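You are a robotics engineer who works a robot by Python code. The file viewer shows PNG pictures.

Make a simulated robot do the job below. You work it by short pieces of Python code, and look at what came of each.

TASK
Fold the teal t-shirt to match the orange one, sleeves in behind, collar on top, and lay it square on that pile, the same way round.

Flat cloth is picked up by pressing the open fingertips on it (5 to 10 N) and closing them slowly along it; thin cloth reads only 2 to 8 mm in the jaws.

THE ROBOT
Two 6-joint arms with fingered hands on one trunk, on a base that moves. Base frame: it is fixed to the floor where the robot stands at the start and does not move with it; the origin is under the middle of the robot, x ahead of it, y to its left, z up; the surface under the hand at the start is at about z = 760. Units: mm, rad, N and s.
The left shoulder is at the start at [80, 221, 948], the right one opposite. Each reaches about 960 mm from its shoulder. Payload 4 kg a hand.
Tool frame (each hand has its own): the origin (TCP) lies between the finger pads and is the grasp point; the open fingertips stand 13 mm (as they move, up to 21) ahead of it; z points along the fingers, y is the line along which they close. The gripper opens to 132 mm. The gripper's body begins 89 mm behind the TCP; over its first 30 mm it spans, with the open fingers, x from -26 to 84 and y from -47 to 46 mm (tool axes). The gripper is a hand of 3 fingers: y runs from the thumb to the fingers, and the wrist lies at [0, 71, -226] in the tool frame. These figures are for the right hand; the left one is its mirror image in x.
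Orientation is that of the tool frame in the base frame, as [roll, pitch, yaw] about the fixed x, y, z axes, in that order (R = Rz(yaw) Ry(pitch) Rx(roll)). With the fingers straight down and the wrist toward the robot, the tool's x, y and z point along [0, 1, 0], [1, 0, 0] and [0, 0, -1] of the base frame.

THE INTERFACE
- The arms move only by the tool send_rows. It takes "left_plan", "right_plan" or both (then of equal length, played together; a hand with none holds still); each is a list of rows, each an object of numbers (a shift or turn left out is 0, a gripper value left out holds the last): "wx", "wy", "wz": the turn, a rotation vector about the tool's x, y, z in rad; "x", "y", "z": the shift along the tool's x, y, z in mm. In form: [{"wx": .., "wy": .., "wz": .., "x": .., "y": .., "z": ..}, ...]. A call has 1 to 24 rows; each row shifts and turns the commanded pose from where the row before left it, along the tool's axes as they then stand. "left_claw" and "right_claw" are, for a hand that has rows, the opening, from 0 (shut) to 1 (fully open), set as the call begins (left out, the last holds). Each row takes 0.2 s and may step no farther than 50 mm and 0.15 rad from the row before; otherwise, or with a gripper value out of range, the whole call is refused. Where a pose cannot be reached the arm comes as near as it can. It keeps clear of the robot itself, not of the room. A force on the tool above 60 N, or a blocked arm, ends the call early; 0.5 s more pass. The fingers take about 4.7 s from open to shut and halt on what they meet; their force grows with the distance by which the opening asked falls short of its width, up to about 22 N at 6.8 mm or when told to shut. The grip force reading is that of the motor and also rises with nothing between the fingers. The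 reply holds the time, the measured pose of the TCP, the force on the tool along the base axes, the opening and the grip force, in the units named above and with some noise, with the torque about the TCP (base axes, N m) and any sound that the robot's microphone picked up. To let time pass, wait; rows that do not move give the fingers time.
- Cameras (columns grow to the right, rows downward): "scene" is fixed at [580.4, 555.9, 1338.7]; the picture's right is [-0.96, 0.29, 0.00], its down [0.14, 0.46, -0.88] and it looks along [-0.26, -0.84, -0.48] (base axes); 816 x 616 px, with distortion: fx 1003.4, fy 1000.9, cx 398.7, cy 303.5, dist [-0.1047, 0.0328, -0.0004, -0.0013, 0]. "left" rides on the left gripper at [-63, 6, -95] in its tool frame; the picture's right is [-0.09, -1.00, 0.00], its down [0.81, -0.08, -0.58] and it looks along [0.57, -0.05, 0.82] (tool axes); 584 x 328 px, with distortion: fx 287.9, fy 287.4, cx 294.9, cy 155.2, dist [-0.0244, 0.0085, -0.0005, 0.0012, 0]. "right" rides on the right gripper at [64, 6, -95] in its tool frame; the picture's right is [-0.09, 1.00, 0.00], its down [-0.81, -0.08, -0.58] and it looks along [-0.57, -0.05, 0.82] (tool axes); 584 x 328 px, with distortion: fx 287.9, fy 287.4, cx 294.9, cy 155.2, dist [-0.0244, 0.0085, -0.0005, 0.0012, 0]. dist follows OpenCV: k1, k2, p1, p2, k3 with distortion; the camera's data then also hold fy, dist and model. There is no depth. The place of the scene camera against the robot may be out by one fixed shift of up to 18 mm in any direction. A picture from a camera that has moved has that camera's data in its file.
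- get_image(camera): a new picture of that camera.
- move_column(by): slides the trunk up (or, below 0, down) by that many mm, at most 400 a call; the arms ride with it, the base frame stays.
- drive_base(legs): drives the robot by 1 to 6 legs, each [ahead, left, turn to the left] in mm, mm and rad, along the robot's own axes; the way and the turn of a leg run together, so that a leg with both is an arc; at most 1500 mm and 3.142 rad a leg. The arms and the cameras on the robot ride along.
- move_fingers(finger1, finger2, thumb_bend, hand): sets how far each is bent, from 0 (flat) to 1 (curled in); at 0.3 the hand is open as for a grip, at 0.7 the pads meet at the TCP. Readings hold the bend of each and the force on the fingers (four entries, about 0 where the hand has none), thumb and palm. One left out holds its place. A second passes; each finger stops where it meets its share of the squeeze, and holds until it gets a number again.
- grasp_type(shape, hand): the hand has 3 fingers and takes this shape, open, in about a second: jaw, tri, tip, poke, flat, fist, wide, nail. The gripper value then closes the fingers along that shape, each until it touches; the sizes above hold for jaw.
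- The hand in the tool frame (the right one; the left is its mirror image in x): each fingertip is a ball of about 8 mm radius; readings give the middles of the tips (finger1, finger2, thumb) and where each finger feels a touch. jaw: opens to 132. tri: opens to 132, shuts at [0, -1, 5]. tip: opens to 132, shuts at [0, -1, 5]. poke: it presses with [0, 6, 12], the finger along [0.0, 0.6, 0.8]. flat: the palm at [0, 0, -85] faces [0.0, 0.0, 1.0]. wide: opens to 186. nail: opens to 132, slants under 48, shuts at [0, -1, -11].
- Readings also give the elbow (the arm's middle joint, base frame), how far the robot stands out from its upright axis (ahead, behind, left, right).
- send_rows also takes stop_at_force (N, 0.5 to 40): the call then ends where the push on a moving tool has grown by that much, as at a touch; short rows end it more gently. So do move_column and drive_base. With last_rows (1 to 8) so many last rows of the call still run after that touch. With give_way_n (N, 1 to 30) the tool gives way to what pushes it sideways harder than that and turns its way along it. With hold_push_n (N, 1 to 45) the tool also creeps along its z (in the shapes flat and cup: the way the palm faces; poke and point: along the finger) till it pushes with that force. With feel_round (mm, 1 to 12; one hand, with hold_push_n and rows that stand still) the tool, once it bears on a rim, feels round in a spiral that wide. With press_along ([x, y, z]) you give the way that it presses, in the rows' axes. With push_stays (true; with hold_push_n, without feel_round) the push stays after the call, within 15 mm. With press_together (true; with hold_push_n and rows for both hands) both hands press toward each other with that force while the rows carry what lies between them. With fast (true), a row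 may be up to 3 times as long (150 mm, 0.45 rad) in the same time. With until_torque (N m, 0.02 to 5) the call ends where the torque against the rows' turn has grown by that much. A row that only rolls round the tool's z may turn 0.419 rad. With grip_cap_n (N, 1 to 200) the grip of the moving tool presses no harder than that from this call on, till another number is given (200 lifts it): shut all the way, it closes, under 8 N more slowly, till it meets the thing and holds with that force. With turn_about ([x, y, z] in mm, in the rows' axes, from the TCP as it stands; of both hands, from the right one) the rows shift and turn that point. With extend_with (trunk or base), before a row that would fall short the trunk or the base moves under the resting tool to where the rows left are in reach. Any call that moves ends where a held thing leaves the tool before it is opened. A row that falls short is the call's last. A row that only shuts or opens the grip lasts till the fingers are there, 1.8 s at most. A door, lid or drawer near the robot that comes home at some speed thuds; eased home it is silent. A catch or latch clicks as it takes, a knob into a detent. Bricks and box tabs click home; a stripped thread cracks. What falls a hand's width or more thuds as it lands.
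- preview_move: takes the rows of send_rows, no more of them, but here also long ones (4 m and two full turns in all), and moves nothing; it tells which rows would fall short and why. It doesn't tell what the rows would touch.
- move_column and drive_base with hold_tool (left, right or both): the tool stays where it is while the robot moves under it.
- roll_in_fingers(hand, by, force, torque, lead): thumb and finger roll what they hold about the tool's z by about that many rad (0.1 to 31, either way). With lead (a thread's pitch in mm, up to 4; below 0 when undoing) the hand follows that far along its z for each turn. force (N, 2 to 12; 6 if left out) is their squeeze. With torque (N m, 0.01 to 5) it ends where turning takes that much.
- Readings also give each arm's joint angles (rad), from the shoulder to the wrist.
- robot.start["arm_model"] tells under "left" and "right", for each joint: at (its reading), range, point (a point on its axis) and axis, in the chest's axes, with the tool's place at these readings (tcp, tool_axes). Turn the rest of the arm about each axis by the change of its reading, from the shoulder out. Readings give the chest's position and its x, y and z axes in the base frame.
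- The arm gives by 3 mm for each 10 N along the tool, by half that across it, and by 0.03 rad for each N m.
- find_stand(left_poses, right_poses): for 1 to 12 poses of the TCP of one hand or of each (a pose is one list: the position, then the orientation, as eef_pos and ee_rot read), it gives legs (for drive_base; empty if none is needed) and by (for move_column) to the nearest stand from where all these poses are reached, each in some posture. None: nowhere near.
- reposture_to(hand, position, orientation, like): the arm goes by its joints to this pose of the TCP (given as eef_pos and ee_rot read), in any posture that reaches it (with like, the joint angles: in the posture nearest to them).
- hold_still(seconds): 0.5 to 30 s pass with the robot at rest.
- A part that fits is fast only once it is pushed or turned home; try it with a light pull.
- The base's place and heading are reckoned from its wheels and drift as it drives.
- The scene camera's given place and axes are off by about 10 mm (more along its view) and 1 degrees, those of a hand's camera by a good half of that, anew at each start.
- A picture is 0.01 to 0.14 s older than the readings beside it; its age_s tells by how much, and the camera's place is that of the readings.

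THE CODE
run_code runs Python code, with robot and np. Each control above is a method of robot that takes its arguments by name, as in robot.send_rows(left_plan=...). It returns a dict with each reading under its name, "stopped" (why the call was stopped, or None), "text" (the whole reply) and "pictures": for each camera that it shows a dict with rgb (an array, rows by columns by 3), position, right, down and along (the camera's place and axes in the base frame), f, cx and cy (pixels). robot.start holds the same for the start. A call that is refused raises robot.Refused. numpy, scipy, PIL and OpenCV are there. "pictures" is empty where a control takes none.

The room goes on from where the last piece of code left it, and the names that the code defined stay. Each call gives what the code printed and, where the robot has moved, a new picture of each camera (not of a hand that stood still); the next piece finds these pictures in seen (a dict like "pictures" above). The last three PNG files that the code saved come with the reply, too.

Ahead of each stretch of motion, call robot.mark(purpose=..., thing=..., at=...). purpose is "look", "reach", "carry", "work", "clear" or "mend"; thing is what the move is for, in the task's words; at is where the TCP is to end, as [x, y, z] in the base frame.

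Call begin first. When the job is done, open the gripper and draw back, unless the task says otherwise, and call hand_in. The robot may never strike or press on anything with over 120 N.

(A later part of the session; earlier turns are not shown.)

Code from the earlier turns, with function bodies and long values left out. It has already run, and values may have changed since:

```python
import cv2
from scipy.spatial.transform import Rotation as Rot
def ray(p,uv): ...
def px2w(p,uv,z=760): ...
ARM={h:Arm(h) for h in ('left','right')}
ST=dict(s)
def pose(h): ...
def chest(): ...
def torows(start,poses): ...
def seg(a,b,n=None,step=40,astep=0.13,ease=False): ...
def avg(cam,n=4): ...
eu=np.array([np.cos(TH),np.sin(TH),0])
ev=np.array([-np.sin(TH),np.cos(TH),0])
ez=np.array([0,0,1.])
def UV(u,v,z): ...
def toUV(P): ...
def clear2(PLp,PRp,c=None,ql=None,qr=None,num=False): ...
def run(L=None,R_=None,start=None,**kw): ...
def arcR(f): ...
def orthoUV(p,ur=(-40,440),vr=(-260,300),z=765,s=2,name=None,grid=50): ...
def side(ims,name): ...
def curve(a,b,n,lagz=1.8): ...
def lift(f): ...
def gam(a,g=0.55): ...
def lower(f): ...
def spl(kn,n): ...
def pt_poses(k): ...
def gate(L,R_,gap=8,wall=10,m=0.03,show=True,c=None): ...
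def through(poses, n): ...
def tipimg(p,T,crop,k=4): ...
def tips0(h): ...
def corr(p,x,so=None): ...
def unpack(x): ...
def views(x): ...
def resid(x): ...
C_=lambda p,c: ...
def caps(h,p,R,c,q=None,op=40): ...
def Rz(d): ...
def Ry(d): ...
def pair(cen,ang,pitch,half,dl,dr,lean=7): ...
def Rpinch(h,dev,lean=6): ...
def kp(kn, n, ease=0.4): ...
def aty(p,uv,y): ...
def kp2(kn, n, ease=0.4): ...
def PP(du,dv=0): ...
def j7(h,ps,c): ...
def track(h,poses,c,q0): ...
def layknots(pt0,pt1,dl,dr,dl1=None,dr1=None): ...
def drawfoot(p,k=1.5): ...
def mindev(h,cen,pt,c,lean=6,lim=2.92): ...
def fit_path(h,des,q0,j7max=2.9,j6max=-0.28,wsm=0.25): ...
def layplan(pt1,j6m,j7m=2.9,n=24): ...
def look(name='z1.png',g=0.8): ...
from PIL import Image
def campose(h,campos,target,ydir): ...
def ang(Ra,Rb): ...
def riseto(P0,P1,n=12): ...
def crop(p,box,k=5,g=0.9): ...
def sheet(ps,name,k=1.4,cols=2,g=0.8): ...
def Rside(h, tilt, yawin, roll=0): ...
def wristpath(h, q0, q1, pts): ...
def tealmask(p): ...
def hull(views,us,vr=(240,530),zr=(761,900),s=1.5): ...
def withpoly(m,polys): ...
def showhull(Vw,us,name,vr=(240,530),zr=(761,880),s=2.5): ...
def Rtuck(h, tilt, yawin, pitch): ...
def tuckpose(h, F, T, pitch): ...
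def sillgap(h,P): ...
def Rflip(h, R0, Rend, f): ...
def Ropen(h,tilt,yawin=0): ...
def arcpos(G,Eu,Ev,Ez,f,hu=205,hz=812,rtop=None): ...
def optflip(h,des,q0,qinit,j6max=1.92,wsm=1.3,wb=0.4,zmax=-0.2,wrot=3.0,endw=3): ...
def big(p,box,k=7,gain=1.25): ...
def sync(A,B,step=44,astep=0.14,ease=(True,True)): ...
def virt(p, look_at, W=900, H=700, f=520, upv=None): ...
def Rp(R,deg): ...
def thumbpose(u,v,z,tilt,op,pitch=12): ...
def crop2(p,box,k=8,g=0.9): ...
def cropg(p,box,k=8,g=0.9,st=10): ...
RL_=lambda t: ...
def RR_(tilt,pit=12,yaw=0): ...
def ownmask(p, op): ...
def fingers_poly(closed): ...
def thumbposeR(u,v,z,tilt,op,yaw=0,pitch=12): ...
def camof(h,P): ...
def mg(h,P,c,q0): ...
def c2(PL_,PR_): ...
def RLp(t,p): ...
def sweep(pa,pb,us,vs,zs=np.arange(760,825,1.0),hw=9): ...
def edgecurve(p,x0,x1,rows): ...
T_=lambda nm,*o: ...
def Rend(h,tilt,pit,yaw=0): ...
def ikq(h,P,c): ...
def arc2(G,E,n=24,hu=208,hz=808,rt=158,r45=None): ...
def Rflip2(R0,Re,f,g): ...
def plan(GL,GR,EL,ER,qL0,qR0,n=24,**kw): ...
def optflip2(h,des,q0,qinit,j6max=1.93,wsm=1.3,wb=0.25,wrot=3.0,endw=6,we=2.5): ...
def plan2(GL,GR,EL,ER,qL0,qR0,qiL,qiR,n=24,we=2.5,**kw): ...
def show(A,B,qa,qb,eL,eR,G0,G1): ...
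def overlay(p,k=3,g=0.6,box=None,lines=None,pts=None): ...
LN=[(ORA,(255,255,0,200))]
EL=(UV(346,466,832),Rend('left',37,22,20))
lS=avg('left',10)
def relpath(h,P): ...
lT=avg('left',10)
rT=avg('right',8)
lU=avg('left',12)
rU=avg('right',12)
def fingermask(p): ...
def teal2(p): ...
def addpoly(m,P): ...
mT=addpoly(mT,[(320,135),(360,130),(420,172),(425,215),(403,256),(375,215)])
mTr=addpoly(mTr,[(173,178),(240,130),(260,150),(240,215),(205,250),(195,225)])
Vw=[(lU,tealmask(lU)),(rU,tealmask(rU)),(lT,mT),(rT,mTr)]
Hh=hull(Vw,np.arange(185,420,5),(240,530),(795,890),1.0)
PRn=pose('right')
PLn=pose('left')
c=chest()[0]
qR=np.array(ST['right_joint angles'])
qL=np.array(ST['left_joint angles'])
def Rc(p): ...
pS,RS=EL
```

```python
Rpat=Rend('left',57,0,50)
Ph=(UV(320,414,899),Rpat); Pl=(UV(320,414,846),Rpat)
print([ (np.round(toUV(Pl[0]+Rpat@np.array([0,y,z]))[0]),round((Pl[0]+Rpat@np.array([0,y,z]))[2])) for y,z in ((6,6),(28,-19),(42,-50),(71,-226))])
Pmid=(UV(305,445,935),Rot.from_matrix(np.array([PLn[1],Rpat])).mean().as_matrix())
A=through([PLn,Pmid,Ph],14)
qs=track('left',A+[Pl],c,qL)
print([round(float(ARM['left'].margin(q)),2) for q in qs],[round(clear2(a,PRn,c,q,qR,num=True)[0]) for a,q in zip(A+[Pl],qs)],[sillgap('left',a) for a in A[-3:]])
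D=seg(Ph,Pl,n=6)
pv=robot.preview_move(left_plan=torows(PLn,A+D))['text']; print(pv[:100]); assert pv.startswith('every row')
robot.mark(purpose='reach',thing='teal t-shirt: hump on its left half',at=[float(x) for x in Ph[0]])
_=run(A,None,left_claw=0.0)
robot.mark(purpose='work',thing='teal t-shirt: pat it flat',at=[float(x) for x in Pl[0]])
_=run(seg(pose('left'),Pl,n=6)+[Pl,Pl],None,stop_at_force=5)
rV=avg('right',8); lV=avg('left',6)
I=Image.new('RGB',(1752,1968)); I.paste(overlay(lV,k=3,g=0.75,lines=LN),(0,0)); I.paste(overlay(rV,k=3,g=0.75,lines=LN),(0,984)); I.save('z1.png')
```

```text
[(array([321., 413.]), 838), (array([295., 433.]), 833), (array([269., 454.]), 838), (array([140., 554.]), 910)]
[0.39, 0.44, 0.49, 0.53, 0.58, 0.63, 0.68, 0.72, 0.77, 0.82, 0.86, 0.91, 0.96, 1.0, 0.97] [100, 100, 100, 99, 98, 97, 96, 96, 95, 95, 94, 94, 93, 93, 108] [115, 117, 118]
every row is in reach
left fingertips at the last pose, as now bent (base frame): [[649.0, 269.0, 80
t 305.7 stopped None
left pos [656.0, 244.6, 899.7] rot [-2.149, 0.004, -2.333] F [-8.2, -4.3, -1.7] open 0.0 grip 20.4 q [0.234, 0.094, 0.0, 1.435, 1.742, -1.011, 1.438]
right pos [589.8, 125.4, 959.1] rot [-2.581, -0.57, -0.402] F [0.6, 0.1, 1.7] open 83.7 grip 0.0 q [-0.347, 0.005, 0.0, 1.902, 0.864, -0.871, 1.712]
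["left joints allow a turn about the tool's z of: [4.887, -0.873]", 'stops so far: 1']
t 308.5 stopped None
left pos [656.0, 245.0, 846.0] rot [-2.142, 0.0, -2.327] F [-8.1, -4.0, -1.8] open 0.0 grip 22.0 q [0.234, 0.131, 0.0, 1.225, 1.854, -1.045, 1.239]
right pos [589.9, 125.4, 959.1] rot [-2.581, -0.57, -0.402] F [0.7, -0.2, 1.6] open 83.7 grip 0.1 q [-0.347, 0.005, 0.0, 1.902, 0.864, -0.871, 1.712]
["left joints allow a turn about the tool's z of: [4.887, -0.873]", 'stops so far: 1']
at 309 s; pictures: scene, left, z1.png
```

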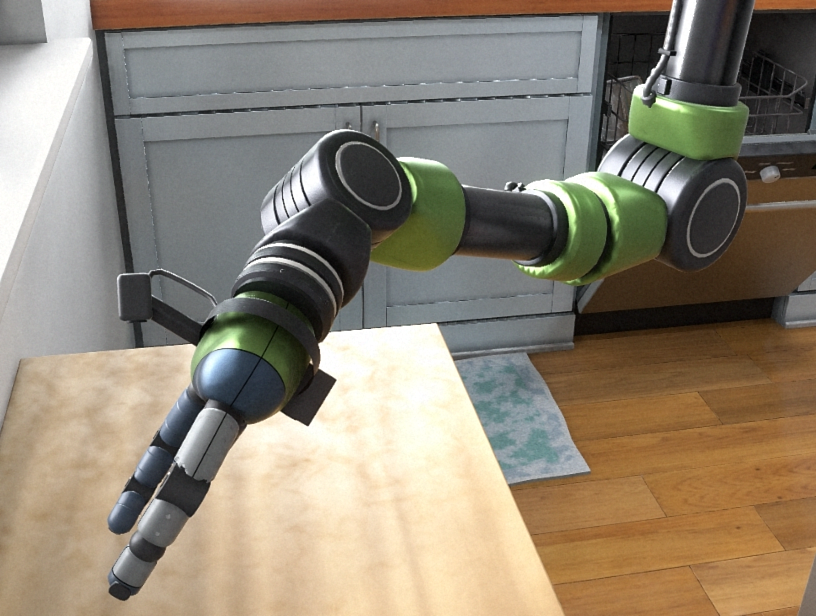

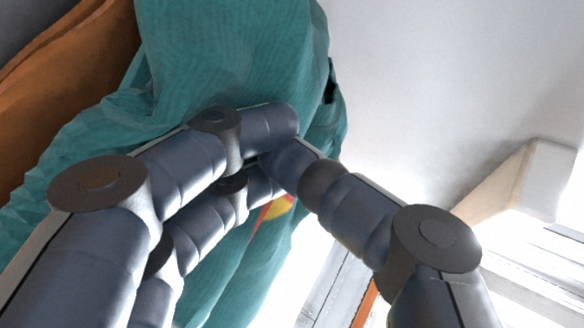

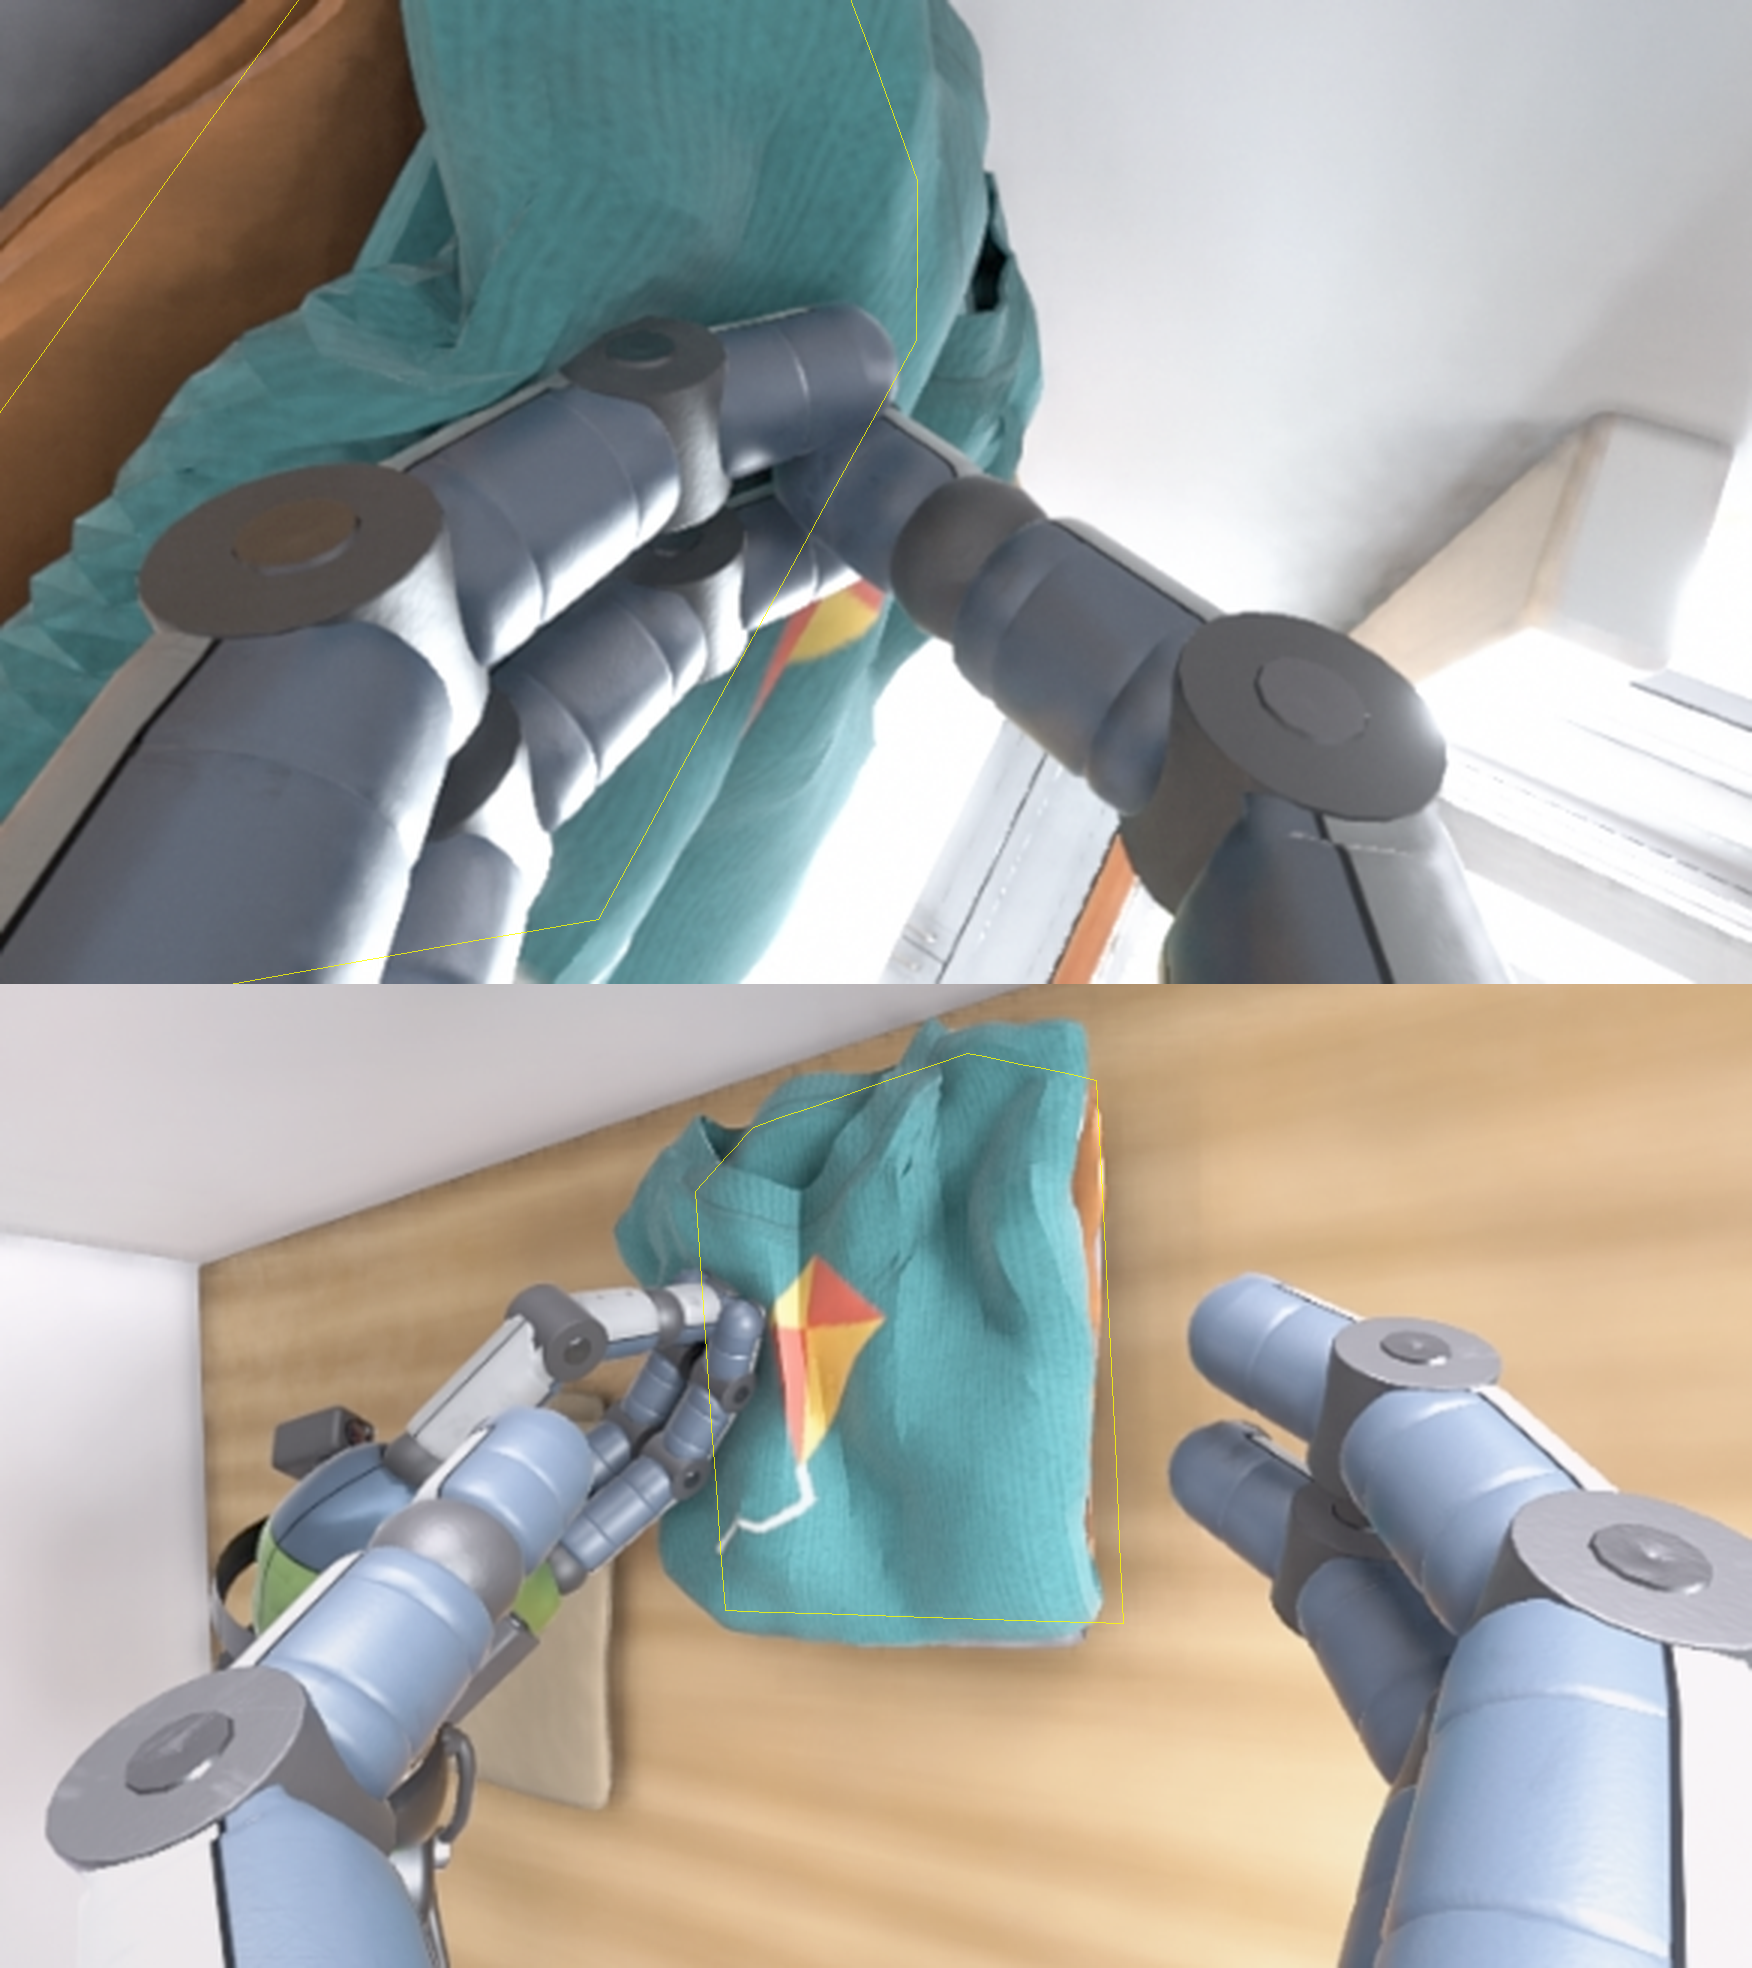

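```python
Pl2=(UV(320,414,828),Rpat)
robot.mark(purpose='work',thing='teal t-shirt: pat it flat',at=[float(x) for x in Pl2[0]])
_=run(seg(pose('left'),Pl2,n=5)+[Pl2,Pl2],None,stop_at_force=4)
print(toUV(pose('left')[0]))
```

```text
t 310.8 stopped None
left pos [656.6, 245.8, 828.4] rot [-2.143, -0.001, -2.319] F [-7.6, -4.6, -0.2] open 0.0 grip 22.0 q [0.232, 0.148, 0.0, 1.148, 1.887, -1.054, 1.173]
right pos [589.7, 125.4, 959.2] rot [-2.579, -0.569, -0.403] F [0.5, 0.0, 1.3] open 83.7 grip 0.1 q [-0.347, 0.005, 0.0, 1.902, 0.864, -0.871, 1.712]
["left joints allow a turn about the tool's z of: [4.712, -1.047]", 'stops so far: 1']
[[320.35 414.54]]
at 311 s; pictures: scene, left
```

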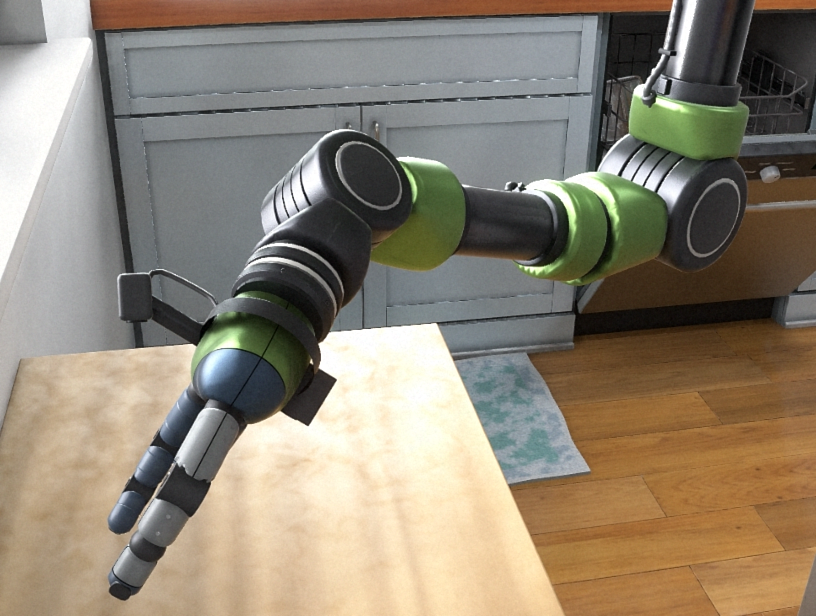

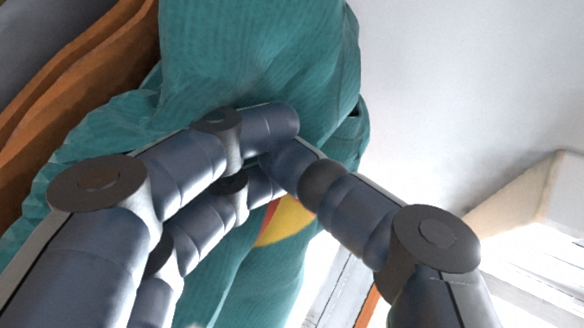

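```python
PRn=pose('right'); PLn=pose('left'); c=chest()[0]
qR=np.array(ST['right_joint angles']); qL=np.array(ST['left_joint angles'])
PLk2=campose('left',UV(280,520,1065),UV(272,402,820),0.9*ev-0.45*eu)
print(np.round(toUV(PLk2[0])[0]),round(PLk2[0][2]),ang(PLn[1],PLk2[1]),c2(PLk2,PRn))
p0=PLn[0]
up=[(p0+ez*8,PLn[1]),(p0+ez*22,PLn[1]),(p0+ez*42,PLn[1])]
Pm=(UV(308,432,920),Rot.from_matrix(np.array([PLn[1],PLn[1],PLk2[1]])).mean().as_matrix())
A=up+through([up[-1],Pm,PLk2],11)+[PLk2]
qs=track('left',A,c,qL)
print([round(clear2(a,PRn,c,q,qR,num=True)[0]) for a,q in zip(A,qs)],[round(float(ARM['left'].margin(q)),2) for q in qs])
pv=robot.preview_move(left_plan=torows(PLn,A))['text']; print(pv[:100]); assert pv.startswith('every row')
robot.mark(purpose='clear',thing='teal t-shirt: draw back from the pile',at=[float(x) for x in PLk2[0]])
_=run(A,None,left_claw=84/132)
lW=avg('left',12); rW=avg('right',12)
I=Image.new('RGB',(1752,1968)); I.paste(overlay(lW,k=3,g=0.75,lines=LN),(0,0)); I.paste(overlay(rW,k=3,g=0.75,lines=LN),(0,984)); I.save('z1.png')
side([orthoUV(p,ur=(150,440),vr=(250,520),z=825,s=3.2) for p in (lW,rW)],'o1.png')
```

```text
[279. 471.] 962 42.194134838985 gap 104 th/th mL 0.63 mR 0.67 wall 136 101 | mL 0.63 mR 0.67
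[113, 107, 100, 97, 95, 94, 94, 94, 94, 96, 98, 101, 103, 105, 105] [0.96, 0.97, 0.99, 1.0, 1.0, 0.99, 0.98, 0.96, 0.91, 0.86, 0.81, 0.76, 0.71, 0.63, 0.63]
every row is in reach
left fingertips at the last pose, as now bent (base frame): [[631.0, 314.0, 96
t 316.4 stopped None
left pos [620.5, 306.0, 962.2] rot [-2.799, 0.332, -2.569] F [-8.2, -5.7, -1.2] open 84.4 grip 0.0 q [0.211, 0.14, 0.0, 1.902, 0.869, -1.379, 1.873]
right pos [589.9, 125.4, 959.1] rot [-2.579, -0.569, -0.403] F [0.8, 0.2, 1.2] open 83.7 grip 0.1 q [-0.347, 0.005, 0.0, 1.902, 0.864, -0.871, 1.712]
["left joints allow a turn about the tool's z of: [0.873, -0.873]", 'stops so far: 1']
at 316 s; pictures: scene, left, z1.png, o1.png
```

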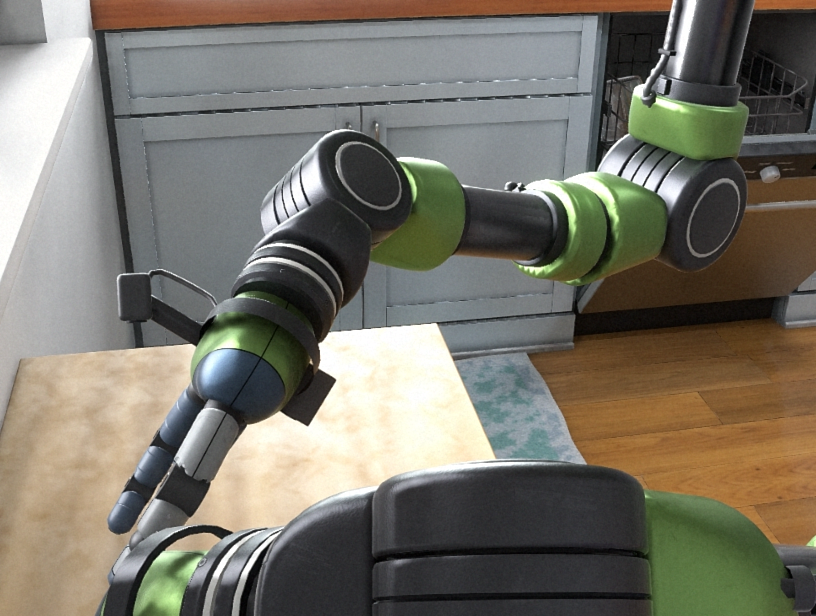

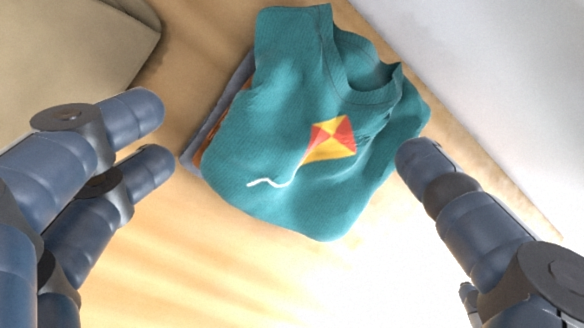

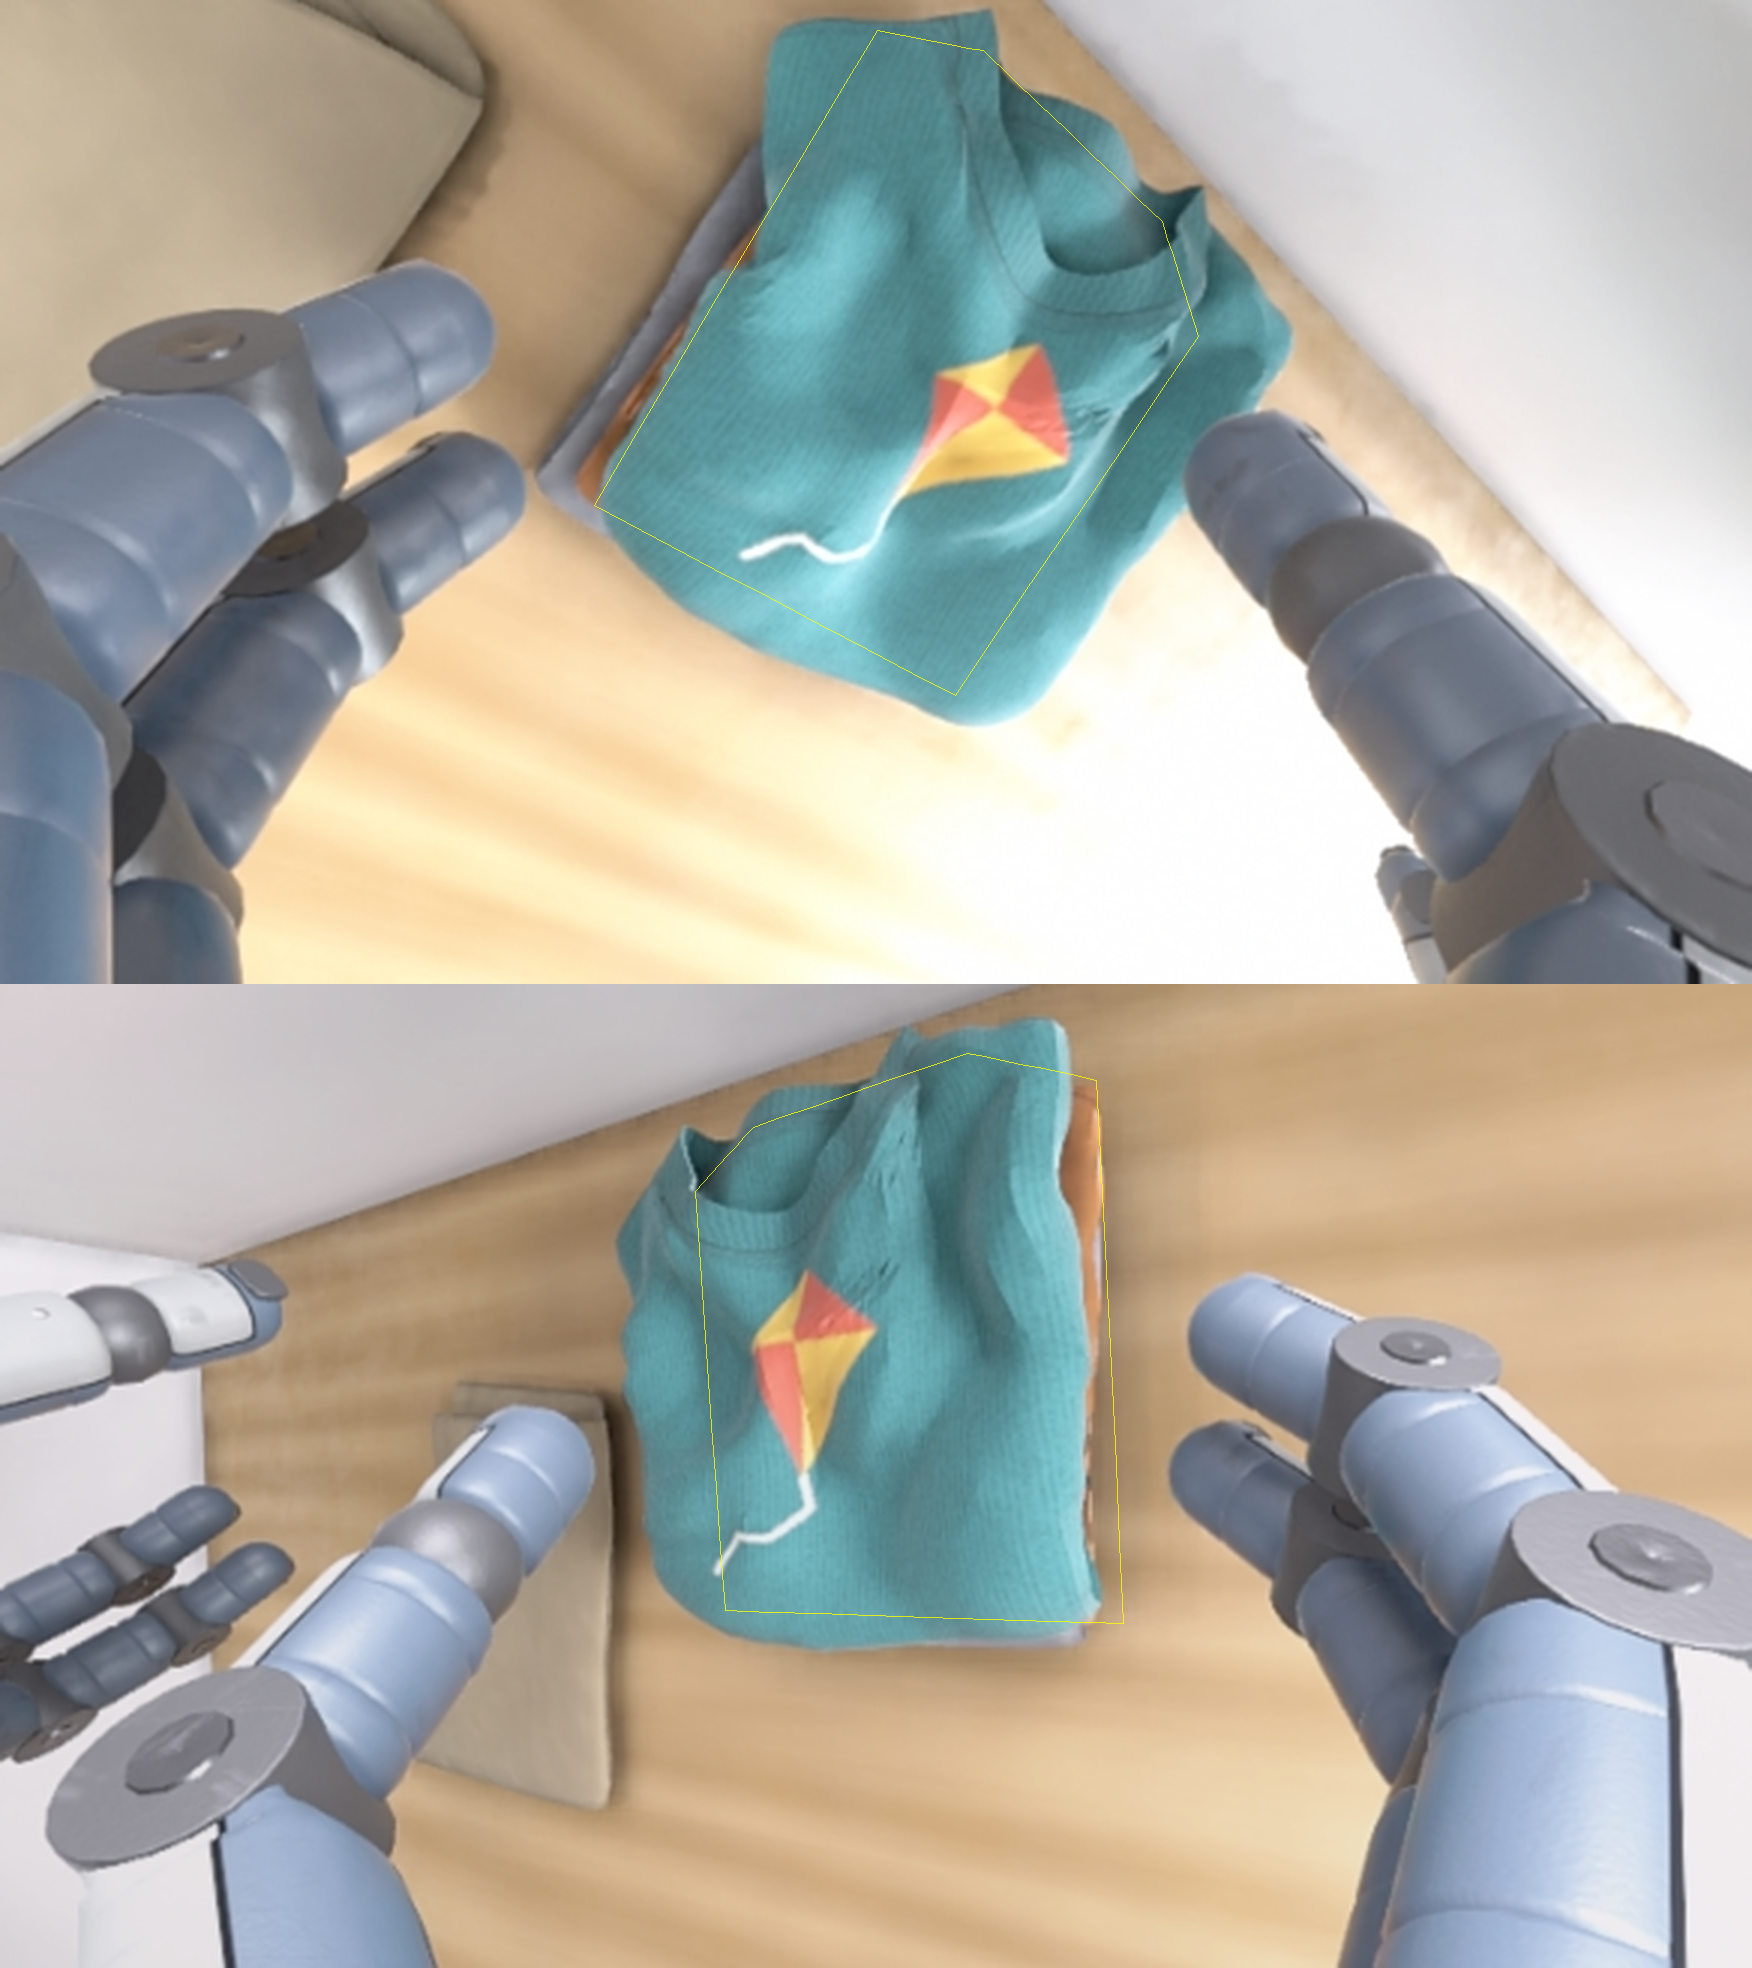

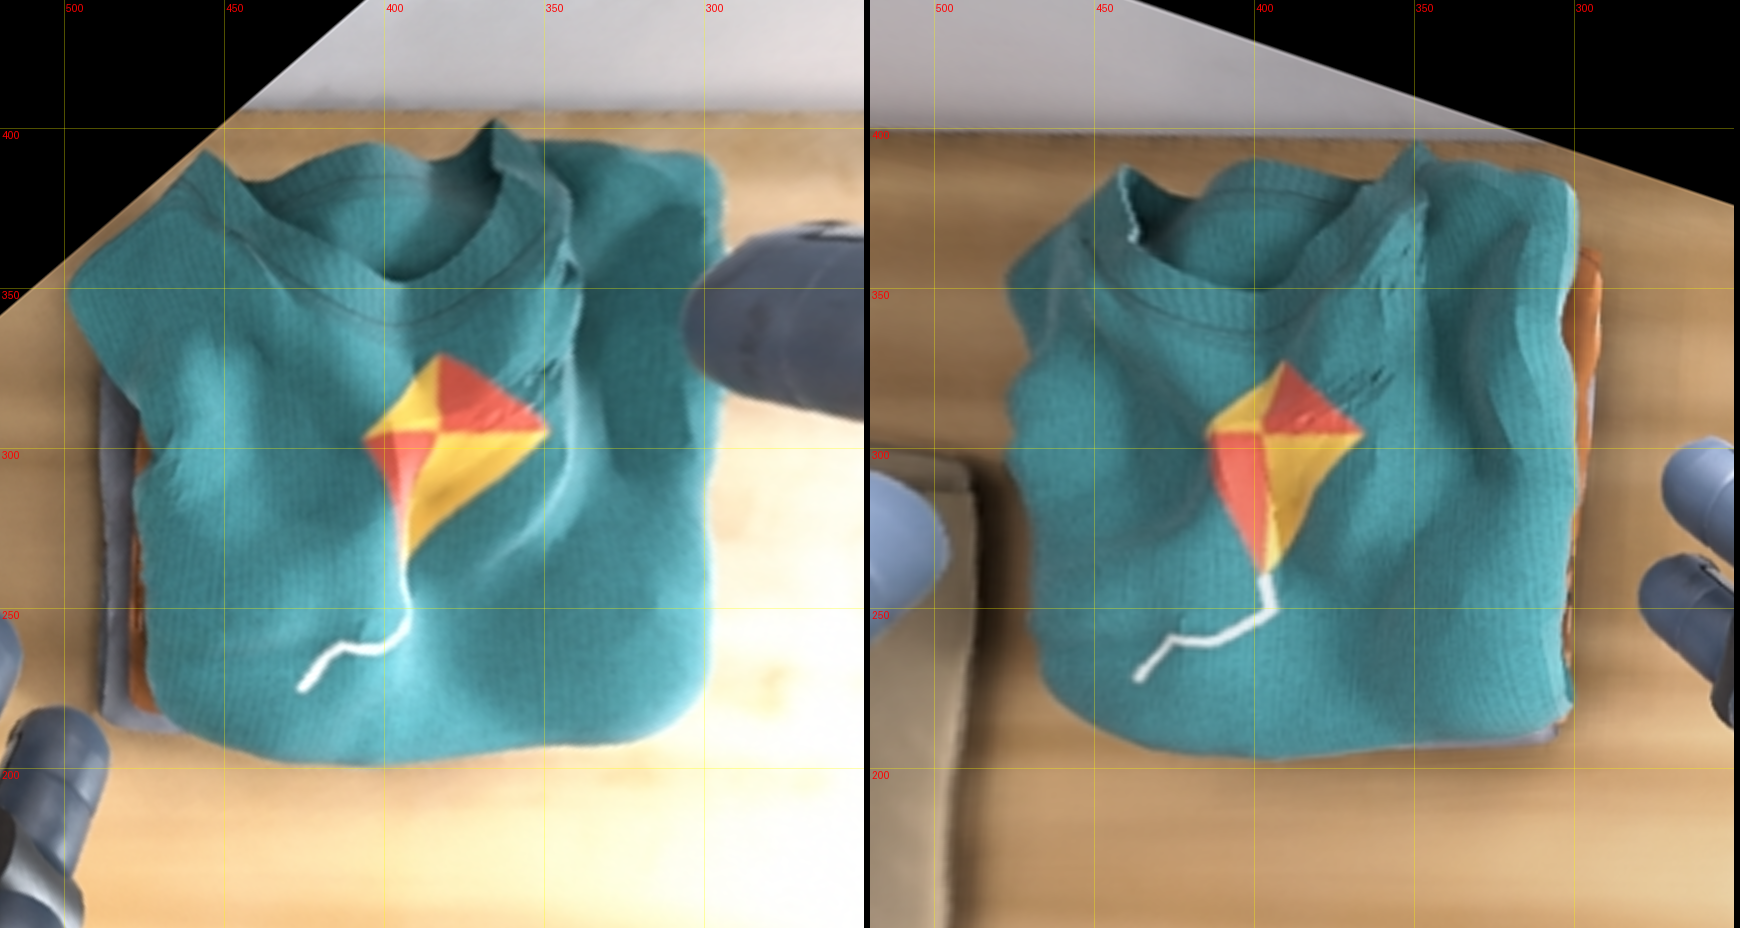

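```python
T_('kite top',(lW,(345.5,115)),(rW,(269.5,95)))
T_('kite right',(lW,(356,154)),(rW,(292,115)))
T_('kite left',(lW,(312,125)),(rW,(251,122)))
T_('string end',(lW,(247,185)),(rW,(238.5,196)))
T_('collar L',(lW,(330,3.5)),(rW,(228,47.5)))
T_('collar R',(lW,(400,62)),(rW,(302,14)))
T_('shoulder L',(lW,(260,11)),(rW,(205.5,85)))
T_('shoulder R',(lW,(430,113)),(rW,(353,12.5)))
for nm,uv in dict(shL=(260,11),e1=(255,40),e2=(256,70),e3=(240,91),orN=(193,162),or2=(247,80),blue=(252,51),blueN=(179,157)).items():
    print(nm,[tuple(int(x) for x in toUV(px2w(lW,[uv],z)[0])[0]) for z in (770,780,790,800,810,820)])
side([cropg(lW,(170,0,345,130),k=5,g=0.8),cropg(rW,(190,30,300,160),k=5,g=0.8)],'v.png')
```

```text
kite top (array([326.7, 386.1]), np.float64(830.2), [(np.float64(-0.9), np.float64(0.9)), (np.float64(-0.2), np.float64(-1.2))])
kite right (array([302.5, 357.5]), np.float64(838.8), [(np.float64(-0.9), np.float64(1.0)), (np.float64(-0.2), np.float64(-1.4))])
kite left (array([302. , 409.2]), np.float64(831.5), [(np.float64(0.1), np.float64(-0.1)), (np.float64(-0.0), np.float64(0.2))])
string end (array([227.5, 429.4]), np.float64(833.3), [(np.float64(0.7), np.float64(-1.1)), (np.float64(-0.2), np.float64(1.1))])
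collar L (array([397.3, 452.5]), np.float64(811.7), [(np.float64(-1.6), np.float64(1.7)), (np.float64(-0.6), np.float64(-1.7))])
collar R (array([407.8, 356.8]), np.float64(809.2), [(np.float64(-2.0), np.float64(1.6)), (np.float64(-0.6), np.float64(-2.6))])
shoulder L (array([358.4, 496.3]), np.float64(805.7), [(np.float64(2.5), np.float64(-2.8)), (np.float64(0.4), np.float64(2.5))])
shoulder R (array([384.5, 300.5]), np.float64(826.3), [(np.float64(-2.4), np.float64(1.8)), (np.float64(-0.6), np.float64(-3.8))])
shL [(365, 493), (362, 494), (359, 495), (356, 496), (353, 497), (351, 497)]
e1 [(341, 482), (339, 483), (336, 485), (334, 486), (332, 487), (330, 488)]
e2 [(318, 465), (317, 467), (315, 469), (314, 471), (313, 473), (311, 474)]
e3 [(292, 467), (291, 469), (291, 470), (290, 472), (290, 474), (290, 476)]
orN [(206, 467), (208, 468), (211, 470), (213, 472), (216, 474), (218, 476)]
or2 [(305, 467), (304, 469), (303, 471), (302, 472), (301, 474), (300, 476)]
blue [(330, 479), (329, 480), (327, 481), (325, 483), (323, 484), (322, 486)]
blueN [(203, 481), (206, 482), (208, 483), (211, 485), (214, 486), (216, 487)]
at 316 s; pictures: v.png
```

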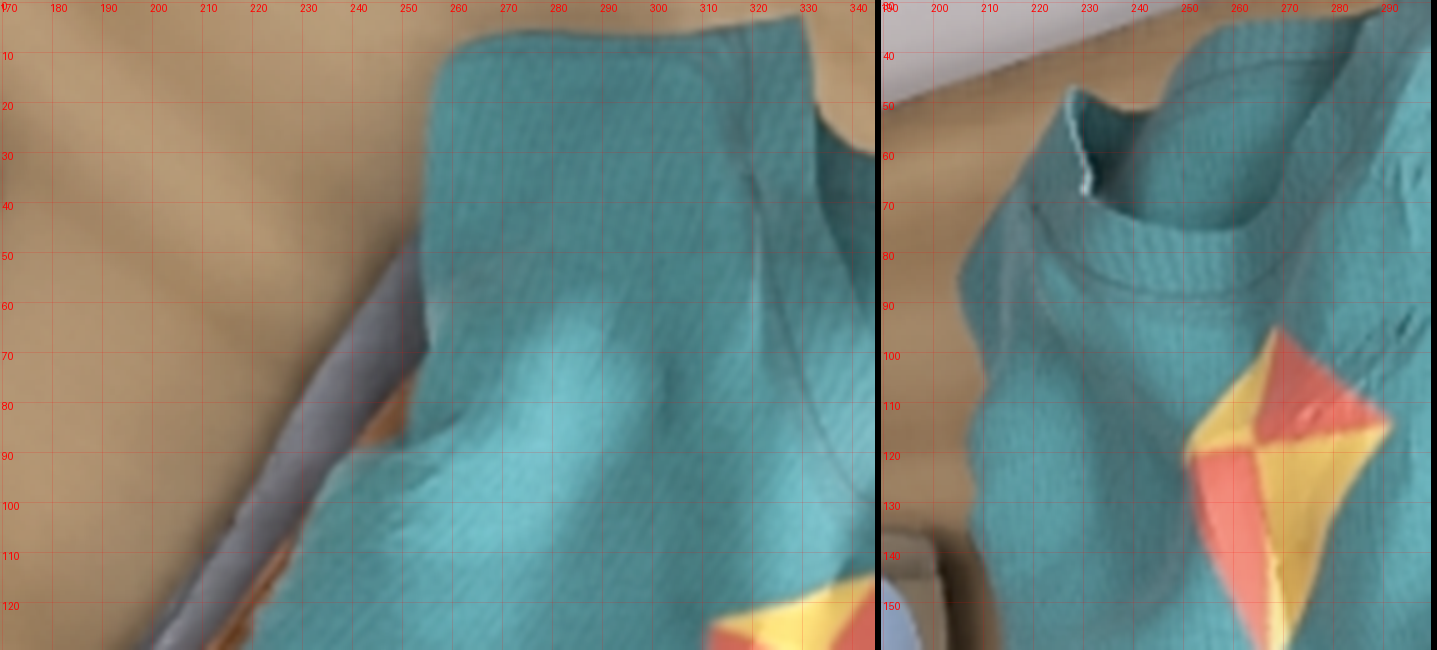

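```python
PRn=pose('right'); PLn=pose('left'); c=chest()[0]
qR=np.array(ST['right_joint angles']); qL=np.array(ST['left_joint angles'])
ft=np.array(ST['left_fingertips']); print(ft)
def atthumb(u,v,z,R): return (UV(u,v,z)-R@ft[2],R)
print('now',np.round([PLn[1].T@eu,PLn[1].T@ev,PLn[1].T@ez],2))
for t,p,y in ((5,20,25),(0,25,25),(-5,25,25),(0,25,40),(0,30,15),(-10,25,30)):
    R=Rend('left',t,p,y); P=atthumb(358,514,808,R); q=track('left',[P],c,qL)
    print(t,p,y,None if q is None else (np.round(q[0],2),clear2(P,PRn,c,q[0],qR)),round(ang(PLn[1],R)),[(np.round(toUV(P[0]+R@f)[0]),round((P[0]+R@f)[2])) for f in ft[:2]],sillgap('left',P))
```

```text
[[-12.   50.    5.1]
 [ 12.   49.8   5.9]
 [  0.1 -50.9   4.5]]
now [[-0.74 -0.49  0.45]
 [-0.58  0.81 -0.08]
 [-0.33 -0.32 -0.89]]
5 20 25 (array([ 0.34,  0.4 ,  0.  ,  1.1 ,  0.97, -1.29,  1.29]), 'gap 201 ball/th mL 0.72 mR 0.66 wall 68 101') 10 [(array([328., 609.]), 788), (array([309., 598.]), 780)] 59
0 25 25 (array([ 0.31,  0.34,  0.  ,  1.2 ,  0.92, -1.22,  1.29]), 'gap 191 ball/th mL 0.79 mR 0.66 wall 75 101') 10 [(array([326., 610.]), 794), (array([307., 599.]), 784)] 67
-5 25 25 (array([ 0.28,  0.32,  0.  ,  1.25,  0.81, -1.2 ,  1.39]), 'gap 180 ball/th mL 0.81 mR 0.66 wall 74 101') 14 [(array([323., 609.]), 802), (array([304., 598.]), 792)] 64
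0 25 40 (array([ 0.3 ,  0.25,  0.  ,  1.28,  0.95, -1.05,  1.49]), 'gap 186 ball/th mL 0.96 mR 0.66 wall 87 101') 8 [(array([305., 597.]), 784), (array([289., 581.]), 776)] 85
0 30 15 (array([ 0.33,  0.35,  0.  ,  1.16,  0.94, -1.28,  1.08]), 'gap 193 ball/th mL 0.73 mR 0.66 wall 73 101') 20 [(array([342., 614.]), 800), (array([323., 607.]), 788)] 66
-10 25 30 (array([ 0.23,  0.3 ,  0.  ,  1.31,  0.7 , -1.14,  1.55]), 'gap 169 ball/th mL 0.87 mR 0.66 wall 76 101') 16 [(array([312., 605.]), 807), (array([294., 592.]), 797)] 67
at 316 s; pictures: none, as the robot has not moved
```

```python
Rn=Rend('left',-14,22,22)
P1=atthumb(355,518,850,Rn); P2=atthumb(356,514,808,Rn); P3=atthumb(356,479,808,Rn)
print([[(np.round(toUV(P[0]+Rn@f)[0]),round((P[0]+Rn@f)[2])) for f in ft] for P in (P2,P3)])
A=through([PLn,P1,P2],9)+seg(P2,P3,n=6)+[P3]
qs=track('left',A,c,qL)
print([round(clear2(a,PRn,c,q,qR,num=True)[0]) for a,q in zip(A,qs)],[round(float(ARM['left'].margin(q)),2) for q in qs],min(sillgap('left',a) for a in A))
print([(tuple(int(x) for x in toUV(a[0]+a[1]@ft[2])[0]),round((a[0]+a[1]@ft[2])[2])) for a in A])
pv=robot.preview_move(left_plan=torows(PLn,A))['text']; print(pv[:100]); assert pv.startswith('every row')
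robot.mark(purpose='work',thing='teal t-shirt: square its left shoulder corner with the pile',at=[float(x) for x in P3[0]])
_=run(A,None)
lX=avg('left',6); rX=avg('right',8)
I=Image.new('RGB',(1752,1968)); I.paste(overlay(lX,k=3,g=0.75,lines=LN),(0,0)); I.paste(overlay(rX,k=3,g=0.75,lines=LN),(0,984)); I.save('z1.png')
```

```text
[[(array([320., 608.]), 821), (array([300., 599.]), 811), (array([356., 514.]), 808)], [(array([320., 573.]), 821), (array([300., 564.]), 811), (array([356., 479.]), 808)]]
[127, 145, 156, 162, 163, 163, 164, 164, 162, 157, 151, 146, 140, 134, 128, 128] [0.6, 0.59, 0.61, 0.64, 0.67, 0.7, 0.72, 0.74, 0.76, 0.76, 0.77, 0.77, 0.77, 0.78, 0.78, 0.78] 53
[((322, 458), 939), ((336, 484), 906), ((347, 504), 879), ((354, 516), 858), ((355, 518), 843), ((355, 517), 831), ((355, 517), 821), ((355, 516), 813), ((356, 514), 808), ((356, 508), 808), ((355, 502), 808), ((355, 496), 808), ((356, 490), 808), ((356, 484), 808), ((356, 478), 808), ((356, 478), 808)]
every row is in reach
left fingertips at the last pose, as now bent (base frame): [[672.0, 404.0, 82
t 319.8 stopped None
left pos [678.7, 352.6, 816.3] rot [3.048, 0.358, -2.789] F [-7.4, -4.7, 0.4] open 84.4 grip 0.0 q [0.129, 0.326, 0.0, 1.328, 0.552, -1.222, 1.6]
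right pos [590.2, 125.3, 959.2] rot [-2.581, -0.57, -0.402] F [0.3, 0.7, 0.4] open 83.7 grip 0.0 q [-0.347, 0.005, 0.0, 1.902, 0.864, -0.871, 1.712]
["left joints allow a turn about the tool's z of: [4.887, -1.047]", 'stops so far: 1']
at 320 s; pictures: scene, left, z1.png
```

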